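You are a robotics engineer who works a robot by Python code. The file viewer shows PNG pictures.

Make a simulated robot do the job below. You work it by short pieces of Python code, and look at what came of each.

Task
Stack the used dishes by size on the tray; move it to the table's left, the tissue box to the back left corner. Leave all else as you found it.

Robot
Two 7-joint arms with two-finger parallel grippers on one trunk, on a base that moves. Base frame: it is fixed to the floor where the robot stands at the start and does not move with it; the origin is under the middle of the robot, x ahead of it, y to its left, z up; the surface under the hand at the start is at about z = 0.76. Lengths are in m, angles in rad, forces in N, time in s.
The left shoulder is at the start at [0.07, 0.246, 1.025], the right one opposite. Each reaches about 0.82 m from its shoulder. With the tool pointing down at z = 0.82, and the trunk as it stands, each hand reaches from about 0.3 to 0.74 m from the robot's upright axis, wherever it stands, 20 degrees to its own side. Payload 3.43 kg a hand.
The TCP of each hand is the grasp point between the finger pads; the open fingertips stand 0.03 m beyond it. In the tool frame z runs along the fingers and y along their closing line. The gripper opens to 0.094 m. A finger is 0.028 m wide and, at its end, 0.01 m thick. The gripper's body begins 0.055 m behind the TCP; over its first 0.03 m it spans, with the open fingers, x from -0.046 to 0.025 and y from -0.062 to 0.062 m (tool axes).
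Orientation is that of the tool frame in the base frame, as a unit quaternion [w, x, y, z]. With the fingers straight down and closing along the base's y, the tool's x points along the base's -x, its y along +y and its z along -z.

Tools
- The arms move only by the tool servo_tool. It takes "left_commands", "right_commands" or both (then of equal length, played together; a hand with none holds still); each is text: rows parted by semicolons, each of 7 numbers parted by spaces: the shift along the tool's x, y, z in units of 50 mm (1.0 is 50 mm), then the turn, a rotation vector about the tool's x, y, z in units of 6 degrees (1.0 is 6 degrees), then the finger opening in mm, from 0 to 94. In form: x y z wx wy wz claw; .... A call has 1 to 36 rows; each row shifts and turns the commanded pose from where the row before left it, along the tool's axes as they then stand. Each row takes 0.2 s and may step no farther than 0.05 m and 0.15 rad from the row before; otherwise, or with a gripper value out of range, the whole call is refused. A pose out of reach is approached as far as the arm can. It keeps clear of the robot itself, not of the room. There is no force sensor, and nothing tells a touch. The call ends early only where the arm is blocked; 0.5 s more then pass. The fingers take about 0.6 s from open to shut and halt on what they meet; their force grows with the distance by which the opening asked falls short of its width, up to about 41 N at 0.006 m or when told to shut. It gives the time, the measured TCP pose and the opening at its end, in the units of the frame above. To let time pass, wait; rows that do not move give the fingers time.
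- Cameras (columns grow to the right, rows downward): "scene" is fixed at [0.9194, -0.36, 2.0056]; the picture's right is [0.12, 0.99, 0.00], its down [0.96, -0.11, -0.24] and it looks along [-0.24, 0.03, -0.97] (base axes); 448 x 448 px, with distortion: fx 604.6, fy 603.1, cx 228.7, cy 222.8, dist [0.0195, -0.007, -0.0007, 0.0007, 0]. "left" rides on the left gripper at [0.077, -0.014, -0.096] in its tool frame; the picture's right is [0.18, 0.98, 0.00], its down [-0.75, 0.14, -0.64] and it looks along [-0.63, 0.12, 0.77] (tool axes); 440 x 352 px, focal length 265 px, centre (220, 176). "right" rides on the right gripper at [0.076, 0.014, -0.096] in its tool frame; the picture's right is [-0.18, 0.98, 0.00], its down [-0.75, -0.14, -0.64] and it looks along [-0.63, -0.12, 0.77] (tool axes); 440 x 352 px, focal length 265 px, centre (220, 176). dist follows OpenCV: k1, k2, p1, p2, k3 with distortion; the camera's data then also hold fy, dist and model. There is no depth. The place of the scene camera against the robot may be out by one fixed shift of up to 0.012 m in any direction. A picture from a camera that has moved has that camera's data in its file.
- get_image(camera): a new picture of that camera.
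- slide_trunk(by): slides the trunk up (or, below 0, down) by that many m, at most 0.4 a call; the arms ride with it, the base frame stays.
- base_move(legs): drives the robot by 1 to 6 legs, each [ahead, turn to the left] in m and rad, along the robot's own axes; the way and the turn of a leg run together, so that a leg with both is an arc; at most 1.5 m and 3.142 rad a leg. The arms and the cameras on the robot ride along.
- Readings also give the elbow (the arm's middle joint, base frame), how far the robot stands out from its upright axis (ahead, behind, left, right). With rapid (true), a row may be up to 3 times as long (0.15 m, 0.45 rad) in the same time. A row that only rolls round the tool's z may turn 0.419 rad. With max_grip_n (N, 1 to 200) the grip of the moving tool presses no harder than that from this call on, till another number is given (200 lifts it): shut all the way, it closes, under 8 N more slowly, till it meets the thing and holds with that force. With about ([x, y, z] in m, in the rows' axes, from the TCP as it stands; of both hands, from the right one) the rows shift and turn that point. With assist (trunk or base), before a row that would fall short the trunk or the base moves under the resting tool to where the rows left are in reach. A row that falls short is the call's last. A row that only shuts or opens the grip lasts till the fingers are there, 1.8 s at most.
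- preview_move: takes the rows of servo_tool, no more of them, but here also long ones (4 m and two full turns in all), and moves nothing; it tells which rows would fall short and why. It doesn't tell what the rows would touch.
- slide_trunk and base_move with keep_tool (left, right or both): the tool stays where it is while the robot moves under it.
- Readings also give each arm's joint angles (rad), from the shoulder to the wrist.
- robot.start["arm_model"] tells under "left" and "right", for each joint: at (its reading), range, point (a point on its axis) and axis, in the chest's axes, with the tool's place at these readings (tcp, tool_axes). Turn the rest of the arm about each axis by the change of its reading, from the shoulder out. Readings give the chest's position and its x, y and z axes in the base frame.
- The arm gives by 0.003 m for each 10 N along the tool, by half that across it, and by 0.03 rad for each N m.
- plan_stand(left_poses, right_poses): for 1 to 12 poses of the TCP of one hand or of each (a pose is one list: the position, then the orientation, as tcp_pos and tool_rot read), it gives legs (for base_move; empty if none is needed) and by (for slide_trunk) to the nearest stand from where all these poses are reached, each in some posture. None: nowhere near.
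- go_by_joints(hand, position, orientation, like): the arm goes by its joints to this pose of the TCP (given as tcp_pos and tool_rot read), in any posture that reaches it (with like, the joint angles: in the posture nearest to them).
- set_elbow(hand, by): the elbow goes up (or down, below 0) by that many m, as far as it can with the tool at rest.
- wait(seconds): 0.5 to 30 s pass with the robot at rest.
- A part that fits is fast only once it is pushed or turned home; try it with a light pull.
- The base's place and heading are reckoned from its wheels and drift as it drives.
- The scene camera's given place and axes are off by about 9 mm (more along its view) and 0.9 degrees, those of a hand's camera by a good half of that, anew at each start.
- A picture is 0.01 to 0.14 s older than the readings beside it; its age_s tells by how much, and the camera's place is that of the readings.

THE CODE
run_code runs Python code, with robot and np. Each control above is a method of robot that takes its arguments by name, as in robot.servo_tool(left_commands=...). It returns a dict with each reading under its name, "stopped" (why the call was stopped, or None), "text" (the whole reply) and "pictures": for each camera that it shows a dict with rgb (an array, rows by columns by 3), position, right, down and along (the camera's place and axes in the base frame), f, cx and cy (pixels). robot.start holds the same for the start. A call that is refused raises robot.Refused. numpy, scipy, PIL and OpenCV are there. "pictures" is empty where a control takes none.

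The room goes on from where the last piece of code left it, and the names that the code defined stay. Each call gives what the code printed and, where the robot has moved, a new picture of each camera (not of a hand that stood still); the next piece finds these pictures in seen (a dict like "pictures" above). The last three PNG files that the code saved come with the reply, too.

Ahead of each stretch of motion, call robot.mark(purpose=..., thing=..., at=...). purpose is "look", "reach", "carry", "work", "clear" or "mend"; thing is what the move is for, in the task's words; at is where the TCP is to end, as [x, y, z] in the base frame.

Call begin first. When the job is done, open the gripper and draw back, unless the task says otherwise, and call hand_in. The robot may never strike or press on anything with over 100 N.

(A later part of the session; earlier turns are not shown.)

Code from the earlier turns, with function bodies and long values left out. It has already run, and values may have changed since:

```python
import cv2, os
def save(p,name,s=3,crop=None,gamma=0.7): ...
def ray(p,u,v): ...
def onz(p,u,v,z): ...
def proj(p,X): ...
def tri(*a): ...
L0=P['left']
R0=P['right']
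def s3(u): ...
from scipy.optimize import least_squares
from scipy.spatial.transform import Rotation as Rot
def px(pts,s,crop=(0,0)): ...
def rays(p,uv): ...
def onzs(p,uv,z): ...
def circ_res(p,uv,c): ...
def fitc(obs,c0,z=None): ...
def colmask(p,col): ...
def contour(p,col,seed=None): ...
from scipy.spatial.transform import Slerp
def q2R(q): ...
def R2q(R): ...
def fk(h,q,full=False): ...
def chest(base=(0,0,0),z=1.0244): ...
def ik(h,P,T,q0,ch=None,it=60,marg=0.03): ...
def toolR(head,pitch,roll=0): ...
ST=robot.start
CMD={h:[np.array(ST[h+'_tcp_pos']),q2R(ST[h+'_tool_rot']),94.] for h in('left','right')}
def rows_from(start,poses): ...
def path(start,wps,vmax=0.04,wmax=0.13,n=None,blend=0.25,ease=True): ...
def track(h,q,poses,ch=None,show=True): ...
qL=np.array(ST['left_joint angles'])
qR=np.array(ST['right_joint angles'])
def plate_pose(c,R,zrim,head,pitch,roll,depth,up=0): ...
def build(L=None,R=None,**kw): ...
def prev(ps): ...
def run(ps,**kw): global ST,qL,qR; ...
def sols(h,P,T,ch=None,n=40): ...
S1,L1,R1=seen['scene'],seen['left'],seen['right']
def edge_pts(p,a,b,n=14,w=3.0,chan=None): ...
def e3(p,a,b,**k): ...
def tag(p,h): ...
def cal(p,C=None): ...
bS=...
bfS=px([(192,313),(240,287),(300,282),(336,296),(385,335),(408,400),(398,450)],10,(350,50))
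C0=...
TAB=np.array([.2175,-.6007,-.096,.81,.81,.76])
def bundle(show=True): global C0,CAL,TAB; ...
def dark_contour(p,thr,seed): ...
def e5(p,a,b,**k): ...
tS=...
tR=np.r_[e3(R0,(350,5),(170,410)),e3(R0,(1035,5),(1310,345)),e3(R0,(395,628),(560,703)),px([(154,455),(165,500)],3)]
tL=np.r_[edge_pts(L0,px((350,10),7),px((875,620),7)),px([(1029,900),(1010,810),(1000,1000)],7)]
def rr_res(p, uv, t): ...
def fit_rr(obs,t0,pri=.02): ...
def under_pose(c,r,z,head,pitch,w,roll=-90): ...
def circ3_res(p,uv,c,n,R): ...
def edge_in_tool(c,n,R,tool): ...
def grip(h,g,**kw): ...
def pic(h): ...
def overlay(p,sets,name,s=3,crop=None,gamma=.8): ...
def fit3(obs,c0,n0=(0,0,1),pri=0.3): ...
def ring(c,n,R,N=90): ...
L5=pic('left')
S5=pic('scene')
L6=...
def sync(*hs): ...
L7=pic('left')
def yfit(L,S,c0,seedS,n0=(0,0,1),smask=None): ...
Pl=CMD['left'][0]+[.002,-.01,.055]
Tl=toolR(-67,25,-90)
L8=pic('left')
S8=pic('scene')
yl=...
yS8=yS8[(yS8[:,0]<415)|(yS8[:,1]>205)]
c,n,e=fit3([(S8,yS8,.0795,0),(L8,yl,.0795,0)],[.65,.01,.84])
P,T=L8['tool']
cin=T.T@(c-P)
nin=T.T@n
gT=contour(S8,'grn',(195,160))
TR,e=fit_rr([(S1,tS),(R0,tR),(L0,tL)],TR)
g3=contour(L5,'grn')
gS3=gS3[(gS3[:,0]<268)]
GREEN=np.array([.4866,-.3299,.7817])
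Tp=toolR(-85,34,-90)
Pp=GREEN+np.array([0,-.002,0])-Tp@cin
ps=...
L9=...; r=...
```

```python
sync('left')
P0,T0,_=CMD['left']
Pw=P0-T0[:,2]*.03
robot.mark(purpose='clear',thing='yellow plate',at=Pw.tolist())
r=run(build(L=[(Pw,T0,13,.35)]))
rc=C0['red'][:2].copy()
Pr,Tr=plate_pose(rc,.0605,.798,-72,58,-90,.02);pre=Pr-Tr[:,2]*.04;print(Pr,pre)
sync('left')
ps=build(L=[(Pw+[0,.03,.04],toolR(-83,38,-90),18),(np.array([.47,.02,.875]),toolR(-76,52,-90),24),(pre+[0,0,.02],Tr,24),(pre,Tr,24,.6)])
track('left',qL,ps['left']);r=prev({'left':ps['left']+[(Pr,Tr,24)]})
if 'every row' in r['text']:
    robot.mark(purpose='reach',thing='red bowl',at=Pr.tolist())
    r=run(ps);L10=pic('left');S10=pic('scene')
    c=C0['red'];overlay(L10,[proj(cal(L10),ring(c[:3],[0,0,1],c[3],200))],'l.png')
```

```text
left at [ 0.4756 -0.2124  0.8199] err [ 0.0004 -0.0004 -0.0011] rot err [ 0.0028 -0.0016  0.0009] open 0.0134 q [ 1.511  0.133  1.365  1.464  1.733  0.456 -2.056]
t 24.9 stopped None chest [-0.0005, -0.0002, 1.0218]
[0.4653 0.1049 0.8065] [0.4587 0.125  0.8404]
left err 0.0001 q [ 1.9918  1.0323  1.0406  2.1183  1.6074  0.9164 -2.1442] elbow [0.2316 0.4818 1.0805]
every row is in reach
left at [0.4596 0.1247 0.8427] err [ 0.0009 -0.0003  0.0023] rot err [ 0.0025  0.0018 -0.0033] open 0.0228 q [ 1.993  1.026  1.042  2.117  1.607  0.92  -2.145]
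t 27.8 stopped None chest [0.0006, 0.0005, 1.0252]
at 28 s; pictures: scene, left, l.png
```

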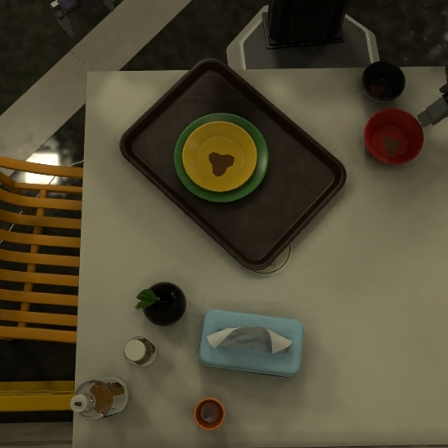

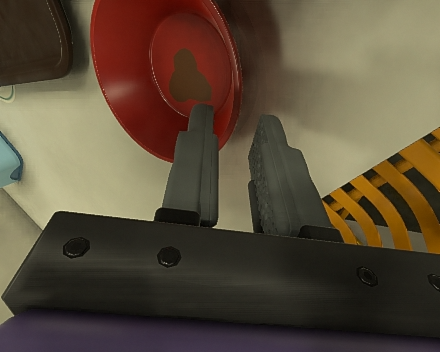

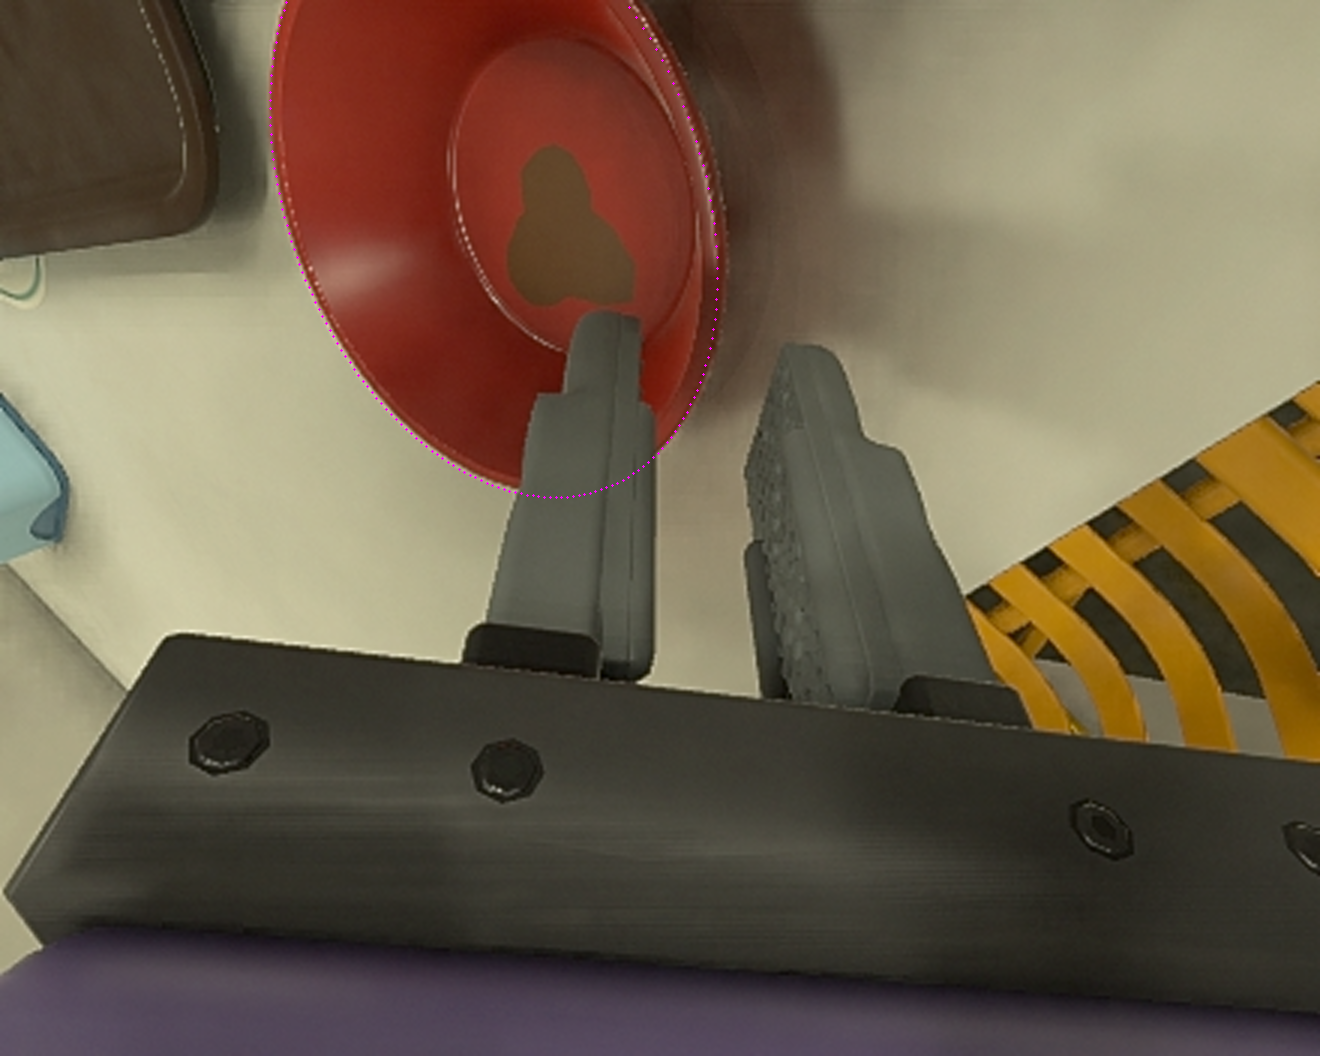

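```python
S10c=cal(S10)
print('green',fitc([(S10c,contour(S10,'grn',(200,185)))],[.49,-.33,.783,.1],.7817))
YEL,e=fitc([(S10c,contour(S10,'yel',(200,150)))],[.49,-.33,.783,.08],.7855);print('yellow',YEL,e)
sync('left')
Pr,Tr=plate_pose(rc,.0605,.7975,-72,58,-90,.021)
robot.mark(purpose='reach',thing='red bowl',at=Pr.tolist())
r=run(build(L=[(Pr,Tr,19,.35)]))
grip('left',0,max_grip_n=28)
robot.mark(purpose='carry',thing='red bowl',at=[float(YEL[0]),float(YEL[1])+.065,.815])
sync('left')
r=run(build(L=[(Pr+[0,-.01,.06],Tr,0,.45)]))
L11=pic('left');S11=pic('scene');save(L11,'l.png',3,gamma=.8)
```

```text
green (array([ 0.486 , -0.3236,  0.7817,  0.1002]), np.float64(0.3054523725930631))
yellow [ 0.484  -0.3269  0.7855  0.0798] 0.2448370977055804
left at [0.4655 0.1037 0.8033] err [ 0.     -0.0007 -0.0018] rot err [ 0.005  -0.002   0.0041] open 0.0202 q [ 1.906  0.927  1.019  2.068  1.548  0.799 -2.039]
t 29.3 stopped None chest [0.0005, 0.0005, 1.0252]
left at [0.4658 0.1037 0.8031] err [ 0.0003 -0.0007 -0.002 ] rot err [-0.0034 -0.0014  0.0035] open 0.0057 q [ 1.901  0.93   1.021  2.068  1.553  0.794 -2.042]
t 30.5 stopped None chest [0.0006, 0.0005, 1.0252]
left at [0.4622 0.0953 0.866 ] err [-0.0033  0.0009  0.0009] rot err [ 0.0028 -0.0001 -0.0027] open 0.0057 q [ 2.018  0.935  1.089  2.094  1.627  0.935 -2.066]
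t 32.1 stopped None chest [0.0008, 0.0004, 1.0252]
at 32 s; pictures: scene, left, l.png
```

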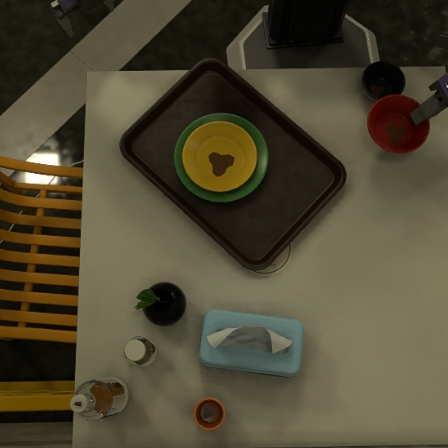

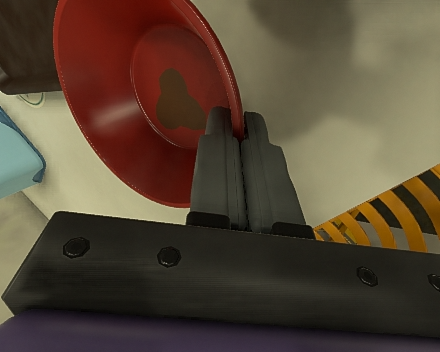

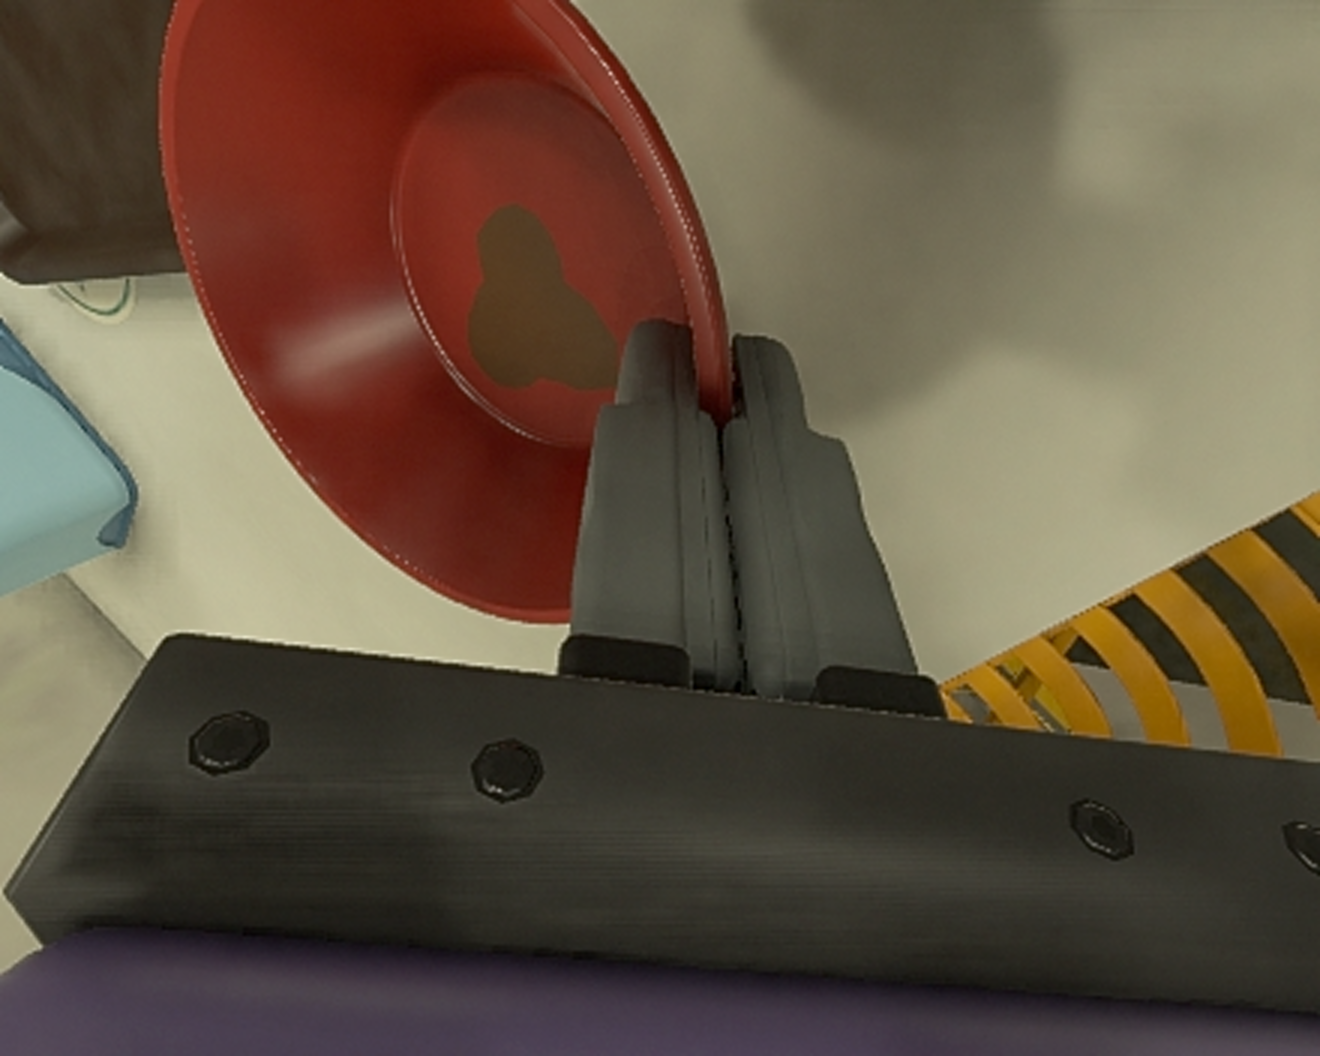

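```python
rl=contour(L11,'red');rl=rl[((rl[:,0]<150)&(rl[:,1]>95))|((rl[:,0]<187)&(rl[:,1]>195))|((rl[:,0]>185)&(rl[:,1]<100))]
rl=np.r_[rl,px([(167,20),(160,110),(170,205)],3)]
rS=contour(S11,'red');rS=rS[(rS[:,0]<405)|(rS[:,1]>130)]
c,n,e=fit3([(S11,rS,.0621,0),(L11,rl,.0621,0)],[.482,.033,.86]);print(c,n,e,edge_in_tool(c,n,.0621,L11['tool']))
P,T=L11['tool'];cin=T.T@(c-P);nin=T.T@n;lev=np.degrees(np.arctan2(-nin[2],-nin[1]));print(cin,nin,lev)
overlay(L11,[rl,proj(cal(L11),ring(c,n,.0621,200))],'l.png',2)
```

```text
[0.4822 0.035  0.8628] [0.0153 0.0209 0.9997] 10.14902824833734 [0.0001 0.0009 0.0043]
[-0.0006 -0.0523  0.0363] [-0.0219 -0.5146 -0.8571] 59.020444186321185
at 32 s; pictures: l.png
```

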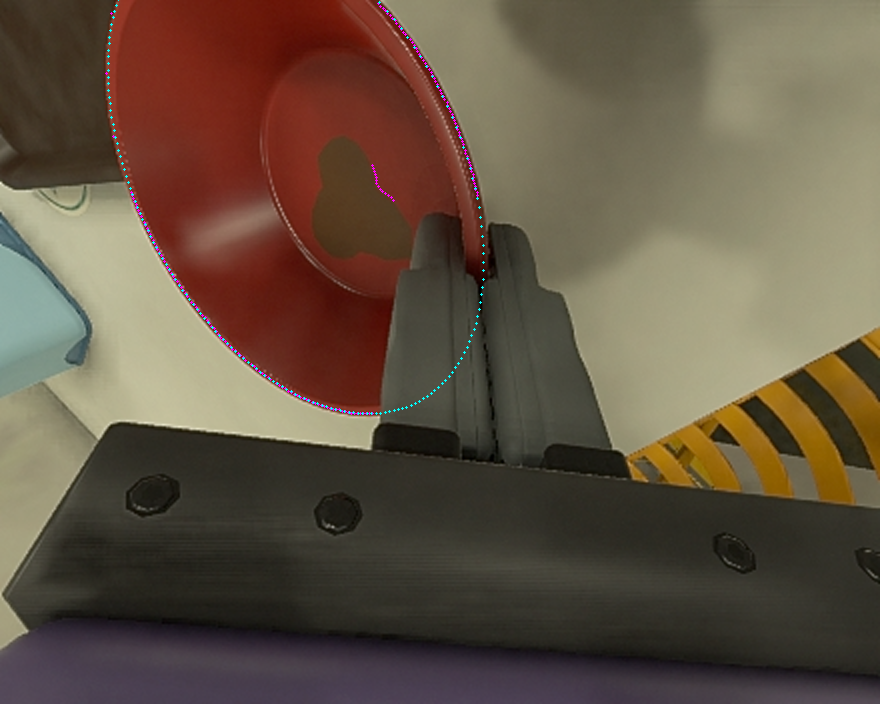

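```python
sync('left')
Tp=toolR(-82,59,-90);Pp=np.array([YEL[0]+.0005,YEL[1]+.001,0])-Tp@cin;Pp[2]=.8135;print(Pp)
ps=build(L=[(Pp+[0,.03,.055],Tp,0,.8),(Pp+[0,0,.02],Tp,0,.5),(Pp,Tp,0,.2)])
track('left',qL,ps['left']);r=prev(ps)
if 'every row' in r['text']:
    robot.mark(purpose='carry',thing='red bowl',at=Pp.tolist())
    r=run(ps);L12=pic('left');S12=pic('scene');save(L12,'l.png',3,gamma=.8)
```

```text
[ 0.4751 -0.2631  0.8135]
left err 0.0001 q [ 1.687  -0.2822  1.2589  1.0449  1.71    0.9349 -2.0281] elbow [0.3394 0.1386 1.0468]
every row is in reach
left at [ 0.4774 -0.2622  0.8144] err [0.0023 0.0009 0.0009] rot err [-0.0088 -0.0061  0.0052] open 0.0057 q [ 1.682 -0.279  1.258  1.044  1.705  0.923 -2.025]
t 35.7 stopped None chest [0.0003, -0.0001, 1.0265]
at 36 s; pictures: scene, left, l.png
```

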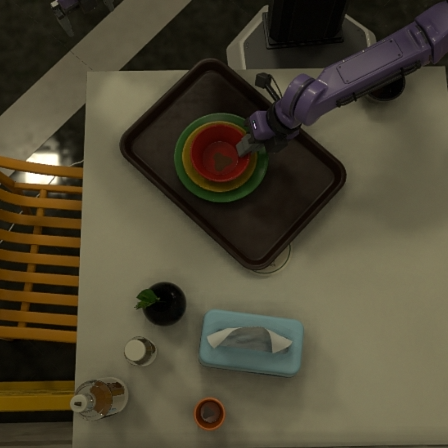

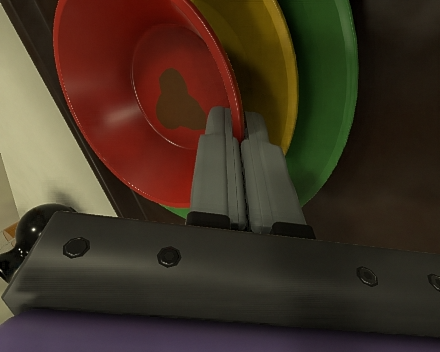

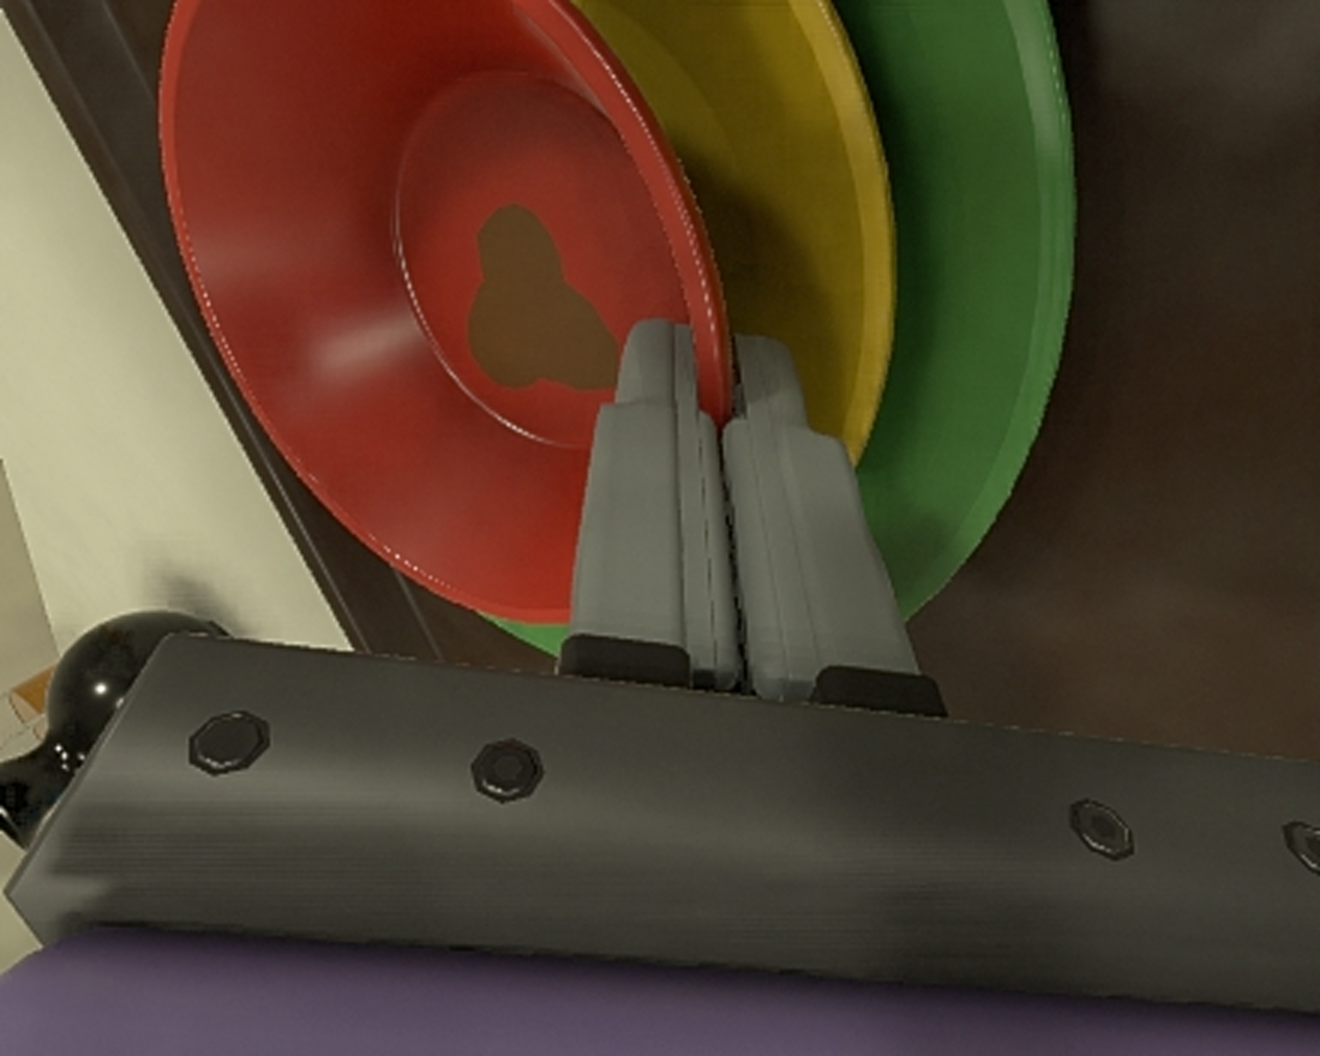

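```python
sync('left')
P0,T0,_=CMD['left'];Pw=P0-T0[:,2]*.04
robot.mark(purpose='clear',thing='red bowl',at=Pw.tolist())
ps={'left':[(P0,T0,14)]+path([P0,T0,14],[(Pw,T0,16,.4)])};r=run(ps)
S1c=cal(S1)
bf,e=fitc([(S1c,bfS)],[.34,.03,.81,.04],.7645);print('black floor',bf)
for z in(.80,.805,.81): print('black',fitc([(S1c,bS)],[.34,.03,.81,.04],z))
bc=bf[:2].copy()
sync('left')
for hp,hq in((-75,-80),(-60,-60),(-90,-95)):
    Pk,Tk=plate_pose(bc,.0455,.806,hp,70,-90,.018);Pq,Tq=plate_pose(YEL[:2],.0455,.822,hq,70,-90,.018)
    pa=path(CMD['left'],[(Pk+[0,0,.06],Tk,20),(Pk,Tk,20)])+path([Pk,Tk,0],[(Pk+[0,0,.07],Tk,0),(Pq+[0,0,.06],Tq,0),(Pq,Tq,0)])
    print(hp,hq,len(pa));track('left',qL,pa);prev({'left':pa})
```

```text
left at [ 0.475  -0.2421  0.8487] err [ 0.0008 -0.0006  0.0002] rot err [ 0.01    0.0027 -0.0005] open 0.0153 q [ 1.765 -0.187  1.29   1.175  1.705  0.96  -1.993]
t 37.5 stopped None chest [-0.0002, -0.0011, 1.0255]
black floor [0.3615 0.0384 0.7645 0.0277]
black (array([0.3598, 0.0407, 0.8   , 0.0474]), np.float64(0.38636435142791486))
black (array([0.3621, 0.0391, 0.805 , 0.0472]), np.float64(0.38636435467557817))
black (array([0.3644, 0.0374, 0.81  , 0.047 ]), np.float64(0.3863643511257945))
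-75 -80 27
left err 0.0205 q [ 1.4811 -0.3714  1.646   0.8695  1.0633  1.4523 -2.1139] elbow [0.3281 0.1136 1.0036]
left hand would fall short: row 25 (row 25: the arm would meet the robot's body; short by 0.024 m and 0.0 rad; no clear posture reaches the last pose from here; it does with the base 0.1 m ahead and 0.0 to the left; it does with the tool turned by [-0.262, -0.052, 0.0] rad about the base axes; with assist the robot looks for a place from which the rows are in reach)
-60 -60 27
left err 0.0223 q [ 1.4833 -0.3714  1.624   0.9775  0.9142  1.4739 -1.636 ] elbow [0.3281 0.1136 1.0035]
left hand would fall short: row 25 (row 25: joint 2 at its end (1 is at the shoulder); short by 0.017 m and 0.0 rad; no clear posture reaches the last pose from here; it does with the base 0.1 m ahead and 0.0 to the left; it does with the tool turned by [-0.227, -0.122, 0.0] rad about the base axes; with assist the robot looks for a place from which the rows are in reach)
-90 -95 27
left err 0.0321 q [ 1.5967 -0.3714  1.4592  0.7907  1.4508  1.3495 -2.4372] elbow [0.329  0.1137 1.028 ]
left hand would fall short: row 24, 25 (row 24: the arm would meet the robot's body; short by 0.007 m and 0.0 rad; no clear posture reaches the last pose from here; it does with the base 0.1 m ahead and 0.0 to the left; it does with the tool turned by [-0.192, -0.157, 0.07] rad about the base axes; with assist the robot looks for a place from which the rows are in reach)
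at 38 s; pictures: scene, left
```

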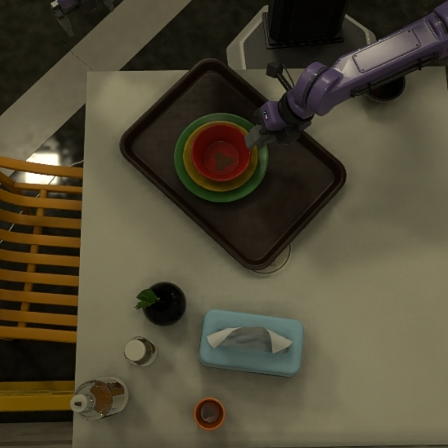

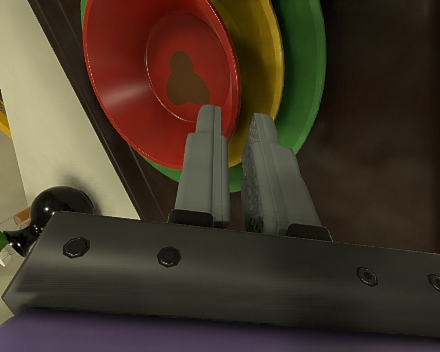

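```python
S13=pic('scene');L13=pic('left');S13c=cal(S13)
c8=(190,300)
bx=px([(200,72),(400,92),(600,120),(820,152),(890,185),(908,230),(900,380),(884,520),(860,575),(815,592),(600,565),(400,537),(130,502),(88,470),(80,420),(95,270),(114,135),(145,90)],8,c8)
for z in(.82,.835,.85):
    r_=least_squares(lambda t:rr_res(S13c,bx,np.r_[t[0],t[1],z,t[2:],0,0]),[.87,-.31,1.34,.1,.055,.02]);print(z,r_.x,np.degrees(r_.x[2]))
def z_at(p,uv,xy):
    o,d=ray(cal(p),*uv);t=((np.array(xy)-o[:2])@d[:2])/(d[:2]@d[:2]);return o+t*d
print('box bottom corner',onz(cal(L6),*px((362,243),3),.76),onz(cal(L7),*px((66,362),4,(100,0)),.76))
B=onz(cal(L6),*px((362,243),3),.76)
for xy in((.95,-.225),(.94,-.22)): print('top',z_at(L6,px((222,235),3),xy),'bottom',z_at(L6,px((362,243),3),xy))
print('tissue top',z_at(L6,px((22,30),3),(.87,-.3)))
oS=contour(S13,'org',(209,413));oS=cv2.convexHull(oS.astype(np.float32))[:,0].astype(float)
oS=px([(285,460),(330,335),(400,278),(475,258),(570,285),(640,360),(667,460),(640,570),(570,645),(475,672),(380,645),(310,570)],12,(170,375))
of=px([(366,450),(400,360),(480,318),(565,355),(602,440),(570,535),(490,575),(405,540)],12,(170,375))
for z in(.80,.82,.84): print('orange',fitc([(S13c,oS)],[.99,-.4,.82,.03],z))
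print('orange floor',fitc([(S13c,of)],[.99,-.4,.82,.03],.765))
for n,(u,v,z) in dict(vase=(492,910,.8),shaker=(425,1055,.77),shakertop=(405,1052,.85),bottle=(330,1180,.76),plant=(410,910,.97),coaster=(795,750,.76)).items(): print(n,onz(S13c,s3(u),s3(v),z))
print('plant top',tri((S13c,s3(410),s3(915)),(cal(L9),s3(63),s3(672))))
R1c=cal(R1)
for n,(u,v,z) in dict(foot1=(693,309,.015),foot2=(905,397,.015),foot3=(915,470,.015),chairR=(634,270,0),chairRb=(222,42,0),chairL=(1243,505,0),chairL2=(840,592,0)).items(): print(n,onz(R1c,s3(u),s3(v),z))
overlay(R1,[proj(R1c,[[.45,.03,z] for z in np.arange(0,.45,.01)]),proj(R1c,ring([-.0036,-.0026,.1],[0,0,1],.272,100)),proj(R1c,ring([-.0036,-.0026,.2],[0,0,1],.272,100))],'r.png',5,(250,0,440,230),.45)
```

```text
0.82 [ 0.8766 -0.3064  1.3326  0.0966  0.0519  0.0198] 76.35351136952194
0.835 [ 0.8772 -0.307   1.3326  0.0954  0.0512  0.0196] 76.35351812434904
0.85 [ 0.8777 -0.3077  1.3326  0.0941  0.0506  0.0193] 76.35351785946374
box bottom corner [ 0.9447 -0.2238  0.76  ] [ 0.947  -0.2239  0.76  ]
top [ 0.944  -0.2315  0.8444] bottom [ 0.9482 -0.227   0.7591]
top [ 0.9361 -0.2242  0.8449] bottom [ 0.9402 -0.2198  0.7611]
tissue top [ 0.8666 -0.3026  0.9221]
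orange (array([ 1.0014, -0.4013,  0.8   ,  0.0306]), np.float64(0.18328796374830778))
orange (array([ 1.0001, -0.4006,  0.82  ,  0.0301]), np.float64(0.1832879636934545))
orange (array([ 0.9987, -0.3999,  0.84  ,  0.0296]), np.float64(0.18328796380309423))
orange floor (array([ 1.0012, -0.4009,  0.765 ,  0.0195]), np.float64(0.14633814515912424))
vase [ 0.7843 -0.4693  0.8   ]
shaker [ 0.8716 -0.5243  0.77  ]
shakertop [ 0.8715 -0.5256  0.85  ]
bottle [ 0.9445 -0.5937  0.76  ]
plant [ 0.7985 -0.4995  0.97  ]
coaster [ 0.6923 -0.2544  0.76  ]
plant top (array([ 0.7992, -0.5021,  0.9289]), [np.float64(0.0041468203562659576), np.float64(0.004146820356265918)])
foot1 [ 0.4595 -0.419   0.015 ]
foot2 [ 0.4825 -0.1094  0.015 ]
foot3 [ 0.5824 -0.0342  0.015 ]
chairR [ 0.4426 -0.5007  0.    ]
chairRb [ 0.3554 -0.9665  0.    ]
chairL [0.4853 0.4759 0.    ]
chairL2 [ 0.8472 -0.0119  0.    ]
at 38 s; pictures: r.png
```

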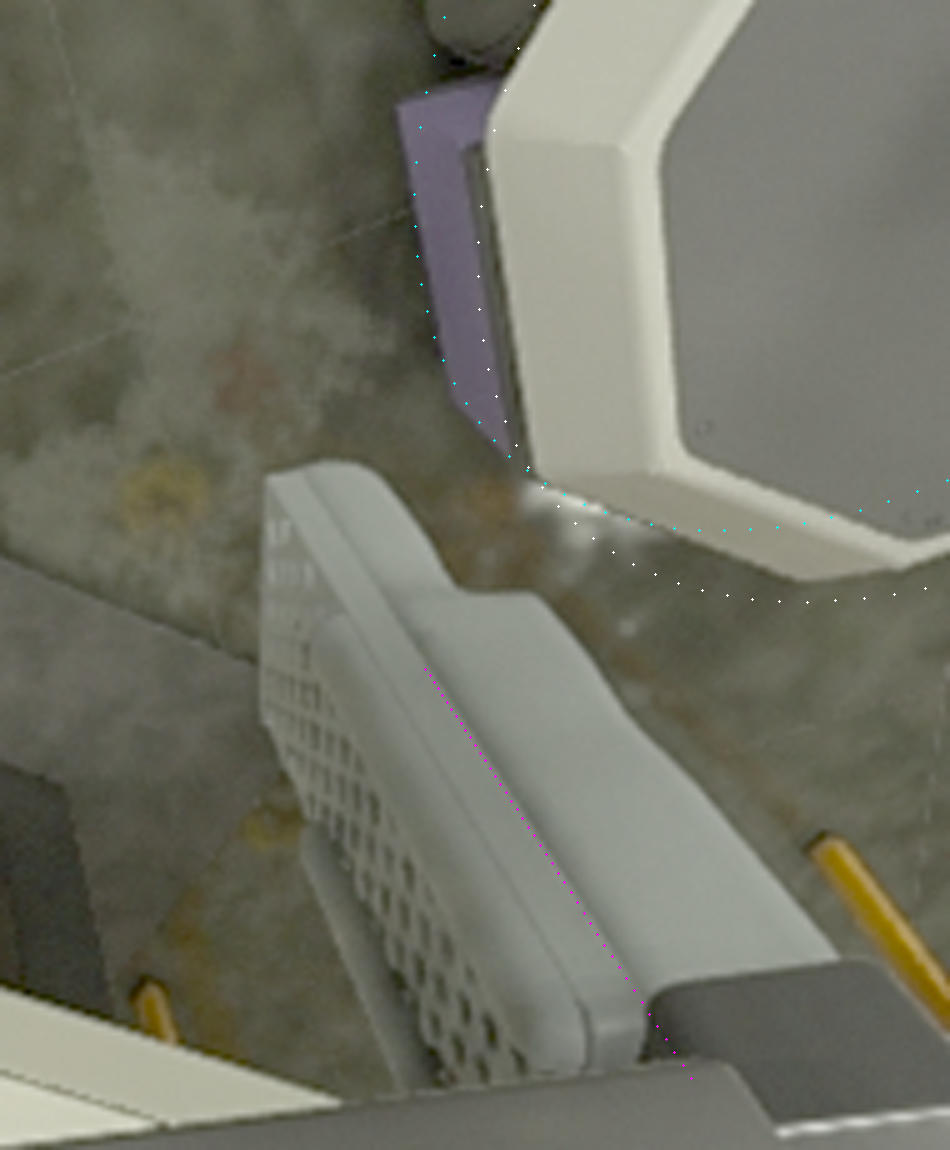

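```python
eu=np.array([np.cos(TAB[2]),np.sin(TAB[2]),0]);ev=np.array([-eu[1],eu[0],0])
def tab(u,v,z=0): return np.array([TAB[0],TAB[1],z])+u*eu+v*ev
def untab(X): d=np.array([X[0]-TAB[0],X[1]-TAB[1],0]);return np.array([d@eu,d@ev])
def tray_poses(c,yaw,pitch=60,aL=.12,aR=-.14,z=.788,b=.152):
    ea=np.array([np.cos(yaw),np.sin(yaw),0]);eb=np.array([-ea[1],ea[0],0]);c=np.array([c[0],c[1],z]);y=np.degrees(yaw)
    return (c+aL*ea+b*eb,toolR(y-90,pitch,-90)),(c+aR*ea-b*eb,toolR(y+90,pitch,-90))
OC=np.array([1.0,-.4006,.81])
def chain(base,zt=1.025,uT=.36,verbose=False):
    ch=chest(base,zt);out={}
    l0,r0=tray_poses(TR[:2],TR[3]);l1,r1=tray_poses(tab(uT,.625),TAB[2])
    Pq,Tq=plate_pose(YEL[:2],.0455,.822,-60,70,-90,.018)
    Lk=[('blk',Pq,Tq),('tray0',*l0),('tray1',*l1)]
    Rk=[('via',np.array([.6,-.45,.98]),toolR(-80,90)),('org',OC,toolR(5,60,180)),('orgpl',np.array([YEL[0],YEL[1],.84]),toolR(5,60,180)),('tray0',*r0),('tray1',*r1),
        ('push0',np.array([.85,-.42,.81]),toolR(76,60,180)),('push1',np.array([.995,-.115,.81]),toolR(65,50,180))]
    for h,K,q in(('left',Lk,qL),('right',Rk,qR)):
        c,C=ch;p,t=fk(h,q);cur=[C@p+c,C@t,0]
        for n,P,T in K:
            for pp,tt,_ in path(cur,[(P,T,0)],vmax=.08,wmax=.3): q,e=ik(h,pp,tt,q,ch,it=25)
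            q,e=ik(h,P,T,q,ch);out[h[0]+n]=round(e,3);cur=[P,T,0]
            if verbose: print(h,n,round(e,4),q,'elbow',C@fk(h,q,True)[2][3]+c)
    return out
print(untab((.8775,-.3074)),tab(.725,.68),tab(.36,.625))
for b in[(.19,0,0),(.19,0,.17),(.18,0,.35),(.19,-.07,.17),(.19,-.1,.1),(.19,-.1,.2),(.19,-.15,.1)]:
    print(b,{k:float(v) for k,v in chain(b).items() if v>0})
chain((.19,-.08,.2),verbose=True)
```

```text
[0.6027 0.3499] [1.0297 0.01   0.    ] [ 0.6612 -0.0111  0.    ]
(0.19, 0, 0) {'lblk': 0.021, 'ltray1': 0.046, 'rorg': 0.047, 'rorgpl': 0.084, 'rtray1': 0.009, 'rpush0': 0.001, 'rpush1': 0.058}
(0.19, 0, 0.17) {'lblk': 0.073, 'ltray1': 0.078, 'rorg': 0.006, 'rorgpl': 0.099, 'rtray1': 0.04, 'rpush1': 0.021}
(0.18, 0, 0.35) {'lblk': 0.13, 'ltray1': 0.094, 'rorgpl': 0.095, 'rtray1': 0.059}
(0.19, -0.07, 0.17) {'ltray1': 0.07, 'rorgpl': 0.135, 'rtray1': 0.035, 'rpush1': 0.025}
(0.19, -0.1, 0.1) {'rorg': 0.003, 'rorgpl': 0.128, 'rtray1': 0.013, 'rpush1': 0.047}
(0.19, -0.1, 0.2) {'rorgpl': 0.146, 'rtray1': 0.033, 'rpush1': 0.023}
(0.19, -0.15, 0.1) {'ltray0': 0.015, 'rvia': 0.016, 'rorg': 0.005, 'rorgpl': 0.117, 'rpush1': 0.054}
left blk 0.0001 [ 1.8139 -0.3714  1.4475  1.6992  1.1375  1.2948 -1.0507] elbow [0.4833 0.0955 1.084 ]
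left tray0 0.0 [ 1.8069  0.2271  1.1918  2.3113  0.6843  1.108  -0.6092] elbow [0.4792 0.269  1.0819]
left tray1 0.0856 [ 1.5594  0.5653  1.408   1.2075  1.6125  1.2702 -2.972 ] elbow [0.4386 0.3547 1.0174]
right via 0.0 [ 2.7941 -0.3714 -0.9409  2.1305  0.9338 -1.3677  0.847 ] elbow [ 0.3999 -0.2043  1.281 ]
right org 0.0002 [ 1.7498  0.1126 -0.8001  0.6778  1.3884 -0.9551  2.7443] elbow [ 0.5968 -0.3036  1.0557]
right orgpl 0.1417 [ 2.6291 -0.3714 -0.7282  2.4833  1.6049 -1.0286  1.8358] elbow [ 0.4421 -0.1917  1.2557]
right tray0 0.0 [ 1.5819 -0.0844 -1.3474  2.0719  1.9587 -2.0836  1.3582] elbow [ 0.5935 -0.254   1.0219]
right tray1 0.0387 [ 2.6818 -0.3714  0.0396  2.4833  1.8795 -0.9263  2.3223] elbow [ 0.4295 -0.1743  1.2533]
right push0 0.0 [ 2.0219  0.2484 -0.6659  1.1198  1.5306 -1.5396  1.4126] elbow [ 0.5786 -0.3432  1.1246]
right push1 0.0195 [ 1.493   0.0563 -0.3448  0.0649  1.3465 -1.296   2.2928] elbow [ 0.5924 -0.2765  0.9749]
at 38 s; pictures: none, as the robot has not moved
```

```python
def rim_pose(c,R,zrim,head,pitch,lean,depth,roll=-90):
    T=toolR(head,pitch,roll)@Rot.from_euler('y',lean,degrees=True).as_matrix();a=np.radians(head)
    edge=np.array([c[0],c[1],zrim])-R*np.array([np.cos(a),np.sin(a),0])
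    return edge+T[:,2]*(depth-.03),T
for head,lean in((-60,15),(-60,25),(-45,20),(-45,30),(-30,25),(-30,35),(-15,30),(0,35)):
    Pq,Tq=rim_pose(YEL[:2],.0455,.822,head,69,lean,.018)
    pa=path(CMD['left'],[(Pq+[0,0,.06],Tq,0),(Pq,Tq,0)]);print(head,lean,Tq[:,2],end=' ');track('left',qL,pa)
```

```text
-60 15 [-0.0511 -0.4292 -0.9018] left err 0.0079 q [ 1.5167 -0.3714  1.5707  0.8611  1.3498  1.3417 -1.8572] elbow [0.3286 0.1136 1.0105]
-60 25 [-0.2036 -0.4926 -0.8461] left err 0.0104 q [ 1.4941 -0.3714  1.5707  0.7646  1.5553  1.3556 -2.0418] elbow [0.3282 0.1136 1.0047]
-45 20 [-0.0037 -0.48   -0.8773] left err 0.0002 q [ 1.5803 -0.3714  1.4654  0.9134  1.4841  1.1907 -1.5205] elbow [0.329  0.1137 1.0239]
-45 30 [-0.1341 -0.573  -0.8085] left err 0.0002 q [ 1.6119 -0.35    1.3583  0.8686  1.8822  1.0869 -1.7193] elbow [0.332  0.1198 1.0291]
-30 25 [ 0.07   -0.5284 -0.8461] left err 0.0002 q [ 1.7402 -0.3702  1.2604  1.031   1.741   0.9129 -1.1189] elbow [0.3274 0.1152 1.0594]
-30 35 [-0.0326 -0.6435 -0.7647] left err 0.0001 q [ 1.6308 -0.2845  1.3367  1.0542  1.8219  0.8473 -1.2729] elbow [0.3397 0.1373 1.0339]
-15 30 [ 0.1704 -0.5633 -0.8085] left err 0.0001 q [ 1.7658 -0.3714  1.2384  1.119   1.5915  0.7877 -0.6531] elbow [0.3265 0.1151 1.0654]
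0 35 [ 0.2936 -0.5736 -0.7647] left err 0.0002 q [ 1.668  -0.3714  1.3289  1.1663  1.1522  0.8551 -0.1983] elbow [0.3287 0.1144 1.0426]
at 38 s; pictures: none, as the robot has not moved
```

```python
sync()
for hp,hq,roll in((80,80,90),(60,60,90),(45,60,90),(80,80,-90)):
    Pk,Tk=rim_pose(bc,.0455,.806,hp,70,0,.018,roll);Pq,Tq=rim_pose(YEL[:2],.0455,.822,hq,70,0,.018,roll)
    Tm=Slerp([0,1],Rot.from_matrix([CMD['right'][1],Tk]))(.5).as_matrix()
    pa=path(CMD['right'],[(np.array([.33,-.46,.90]),Tm,60),(np.array([.37,-.15,.90]),Tk,24),(Pk+[0,0,.05],Tk,20),(Pk,Tk,20)],vmax=.09,wmax=.3)+path([Pk,Tk,0],[(Pk+[0,0,.07],Tk,0),(Pq+[0,0,.06],Tq,0),(Pq,Tq,0)],vmax=.09,wmax=.3)
    pl=path(CMD['left'],[(np.array([.46,-.05,.92]),toolR(-65,60,-90),20),(np.array([.42,.22,.92]),toolR(-50,60,-90),20)],n=8);pl+=[pl[-1]]*(len(pa)-8)
    print(hp,hq,roll,len(pa));track('right',qR,pa);prev({'left':pl,'right':pa})
```

```text
80 80 90 18
right err 0.0346 q [ 2.6583  0.5505 -0.2083  1.784   0.2159 -0.9649  0.0103] elbow [ 0.2087 -0.4029  1.2267]
right hand would fall short: row 6, 7, 8, 9, 10, 11, 12, 13, 14 (row 6: the arm would meet the robot's body; short by 0.047 m and 0.052 rad; another posture of the arm reaches the last pose; with assist the robot looks for a place from which the rows are in reach)
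60 60 90 18
right err 0.0488 q [ 2.781   1.4575  0.2677  1.9546 -0.8947 -1.3788  1.2707] elbow [ 0.111  -0.533   1.0523]
right hand would fall short: row 6, 7, 8, 9, 10, 11, 12, 13, 14, 15 (row 6: the arm would meet the robot's body; short by 0.077 m and 0.122 rad; another posture of the arm reaches the last pose; with assist the robot looks for a place from which the rows are in reach)
45 60 90 18
right err 0.0613 q [ 2.7997  1.4492  0.2444  1.9547 -0.8908 -1.3697  1.2651] elbow [ 0.1112 -0.5327  1.0547]
right hand would fall short: row 5, 6, 7, 8, 9, 10, 11, 12, 13, 14, 15 (row 5: the arm would meet the robot's body; short by 0.01 m and 0.017 rad; another posture of the arm reaches the last pose; with assist the robot looks for a place from which the rows are in reach)
80 80 -90 20
right err 0.0411 q [ 2.6857  1.0684  0.1349  1.784  -0.4746 -1.1951 -2.5382] elbow [ 0.1592 -0.498   1.1399]
right hand would fall short: row 7, 8, 9, 10, 11, 12, 13, 14, 15, 16, 17 (row 7: joint 1, 7 at its end (1 is at the shoulder); short by 0.038 m and 0.157 rad; another posture of the arm reaches the last pose; with assist the robot looks for a place from which the rows are in reach)
at 38 s; pictures: scene
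```

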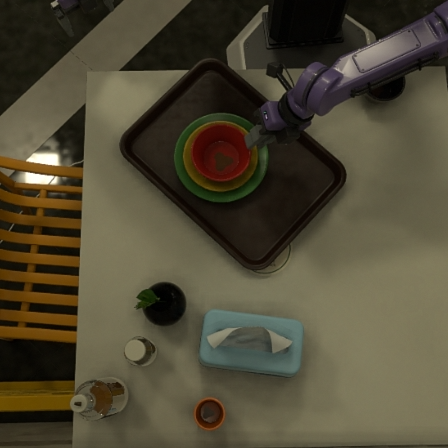

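```python
def virt(h,P,T):
    p0={'left':L0,'right':R0}[h];P0,T0=p0['tool'];q=dict(p0);M=T@T0.T
    q['position']=P+M@(p0['position']-P0)
    for k in('right','down','along'):q[k]=M@p0[k]
    return cal(q)
for yaw in(30,10,0,-10): print(yaw,proj(virt('right',np.array([.17,-.57,.90]),toolR(yaw,90)),[[.47,.01,0],[.47,.01,.2]]))
def rel(P,T,base,dz=0):
    "pose that, from the present stand, is the same for the arm as P,T from the given stand"
    b=ST['robot x, y, heading'];C=Rot.from_euler('z',b[2]-base[2]).as_matrix()
    return C@(np.array(P)-[base[0],base[1],dz])+[b[0],b[1],0],C@T
def chain2(h,keys,q,v=False):
    cur=None;pa=[]
    for n,P,T,base in keys:
        P,T=rel(P,T,base)
        if cur is None:
            c,C=chest();p,t=fk(h,q);cur=[C@p+c,C@t,0]
        seg=path(cur,[(P,T,0)],vmax=.05,wmax=.2,ease=False);w=0
        for pp,tt,_ in seg: q,e=ik(h,pp,tt,q,it=30);w=max(w,e)
        print(h,n,round(w,4),q,'elbow',fk(h,q,True)[2][3]);cur=[P,T,0];pa.append((P,T,30))
    return pa
SA=(.17,0,np.radians(24));SB=(.17,0,np.radians(-18));SO=(0,0,0)
l0,r0=tray_poses(TR[:2],TR[3]);l1,r1=tray_poses(tab(.36,.625),TAB[2])
Pk,Tk=rim_pose(bc,.0455,.806,-75,70,0,.018);Pq,Tq=rim_pose(YEL[:2],.0455,.822,-70,70,0,.018)
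pl=chain2('left',[('blk',Pk,Tk,SO),('hold',np.array([.40,-.02,.92]),Tk,SO),('place',Pq,Tq,SB),('tray0',*l0,SB),('tray1',*l1,SB)],qL)
prev({'left':pl})
pr=chain2('right',[('up',np.array([.17,-.57,.90]),toolR(0,90),SO),('via',np.array([.6,-.45,1.0]),toolR(-80,90),SA),('org',OC,toolR(0,60,180),SA),('lift',OC+[-.05,0,.15],toolR(0,60,180),SA),('back',np.array([.7,-.35,.96]),toolR(0,60,180),SA),('place',np.array([YEL[0],YEL[1],.84]),toolR(30,60,180),SB),('tray0',*r0,SB),('tray1',*r1,SB),
   ('push0',np.array([.85,-.42,.81]),toolR(76,60,180),SA),('push1',np.array([.995,-.115,.81]),toolR(65,50,180),SA)],qR)
prev({'right':pr})
```

```text
30 [[323.9867 124.3613]
 [340.8357 151.4137]]
10 [[371.8816  81.3691]
 [399.6832 104.3537]]
0 [[394.8187  51.47  ]
 [429.5287  70.5772]]
-10 [[416.3729  14.8931]
 [459.2288  28.0221]]
left blk 0.0001 [ 2.2034  0.8201  0.8688  2.422   1.4127  0.9105 -1.6671] elbow [0.2539 0.4426 0.1113]
left hold 0.0 [ 2.2122  0.4773  1.1927  2.0389  1.7358  1.105  -1.7843] elbow [0.2926 0.3548 0.1528]
left place 0.0001 [ 2.1265 -0.1592  1.1598  1.727   1.5493  0.9482 -0.9195] elbow [0.3153 0.1736 0.1386]
left tray0 0.0001 [2.3239 0.102  0.8822 2.414  0.7693 0.8658 0.2097] elbow [0.2946 0.253  0.185 ]
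left tray1 0.0002 [ 2.305   0.4126 -0.0795  1.5307  0.6799 -0.9797 -0.1765] elbow [0.2859 0.3646 0.1552]
every row is in reach
right up 0.0 [ 2.6344  0.0676 -1.407   2.1683  0.921  -1.079  -1.5095] elbow [ 0.2133 -0.295   0.2486]
right via 0.0 [ 2.4302 -0.0491 -1.5841  1.9377  1.2096 -1.5997  0.4988] elbow [ 0.2592 -0.2616  0.2206]
right org 0.0001 [ 1.7239  0.4669 -1.0135  0.6883  1.6427 -1.0516  2.6327] elbow [ 0.3166 -0.399   0.0224]
right lift 0.0001 [ 2.1238  0.269  -1.1729  1.0685  1.575  -1.2317  2.5981] elbow [ 0.3072 -0.3496  0.1332]
right back 0.0001 [ 2.5165 -0.2987 -1.2802  2.2427  1.6794 -1.1703  1.9746] elbow [ 0.2435 -0.1882  0.2264]
right place 0.0096 [ 2.8094 -0.3714 -0.2394  2.4648  1.84   -0.9524  1.1004] elbow [ 0.1859 -0.1477  0.2482]
right tray0 0.0 [ 2.0887 -0.0386 -0.6087  1.4425  1.0942 -1.6718  1.8667] elbow [ 0.3338 -0.252   0.1226]
right tray1 0.0 [ 2.6481 -0.3714  0.2343  2.1852  1.5077 -0.8818  2.4166] elbow [ 0.2219 -0.1347  0.2218]
right push0 0.0001 [ 2.1528  0.8083 -0.6564  0.9022  1.1854 -1.5977  1.4447] elbow [ 0.2389 -0.4681  0.0833]
right push1 0.0001 [ 1.8053  0.3924 -0.3054  0.6285  1.3471 -1.2574  1.8866] elbow [ 0.3333 -0.3652  0.034 ]
right hand would fall short: row 8, 9 (row 8: the arm would meet the robot's body; short by 0.195 m and 0.436 rad; another posture of the arm reaches the last pose; with assist the robot looks for a place from which the rows are in reach)
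at 38 s; pictures: scene
```

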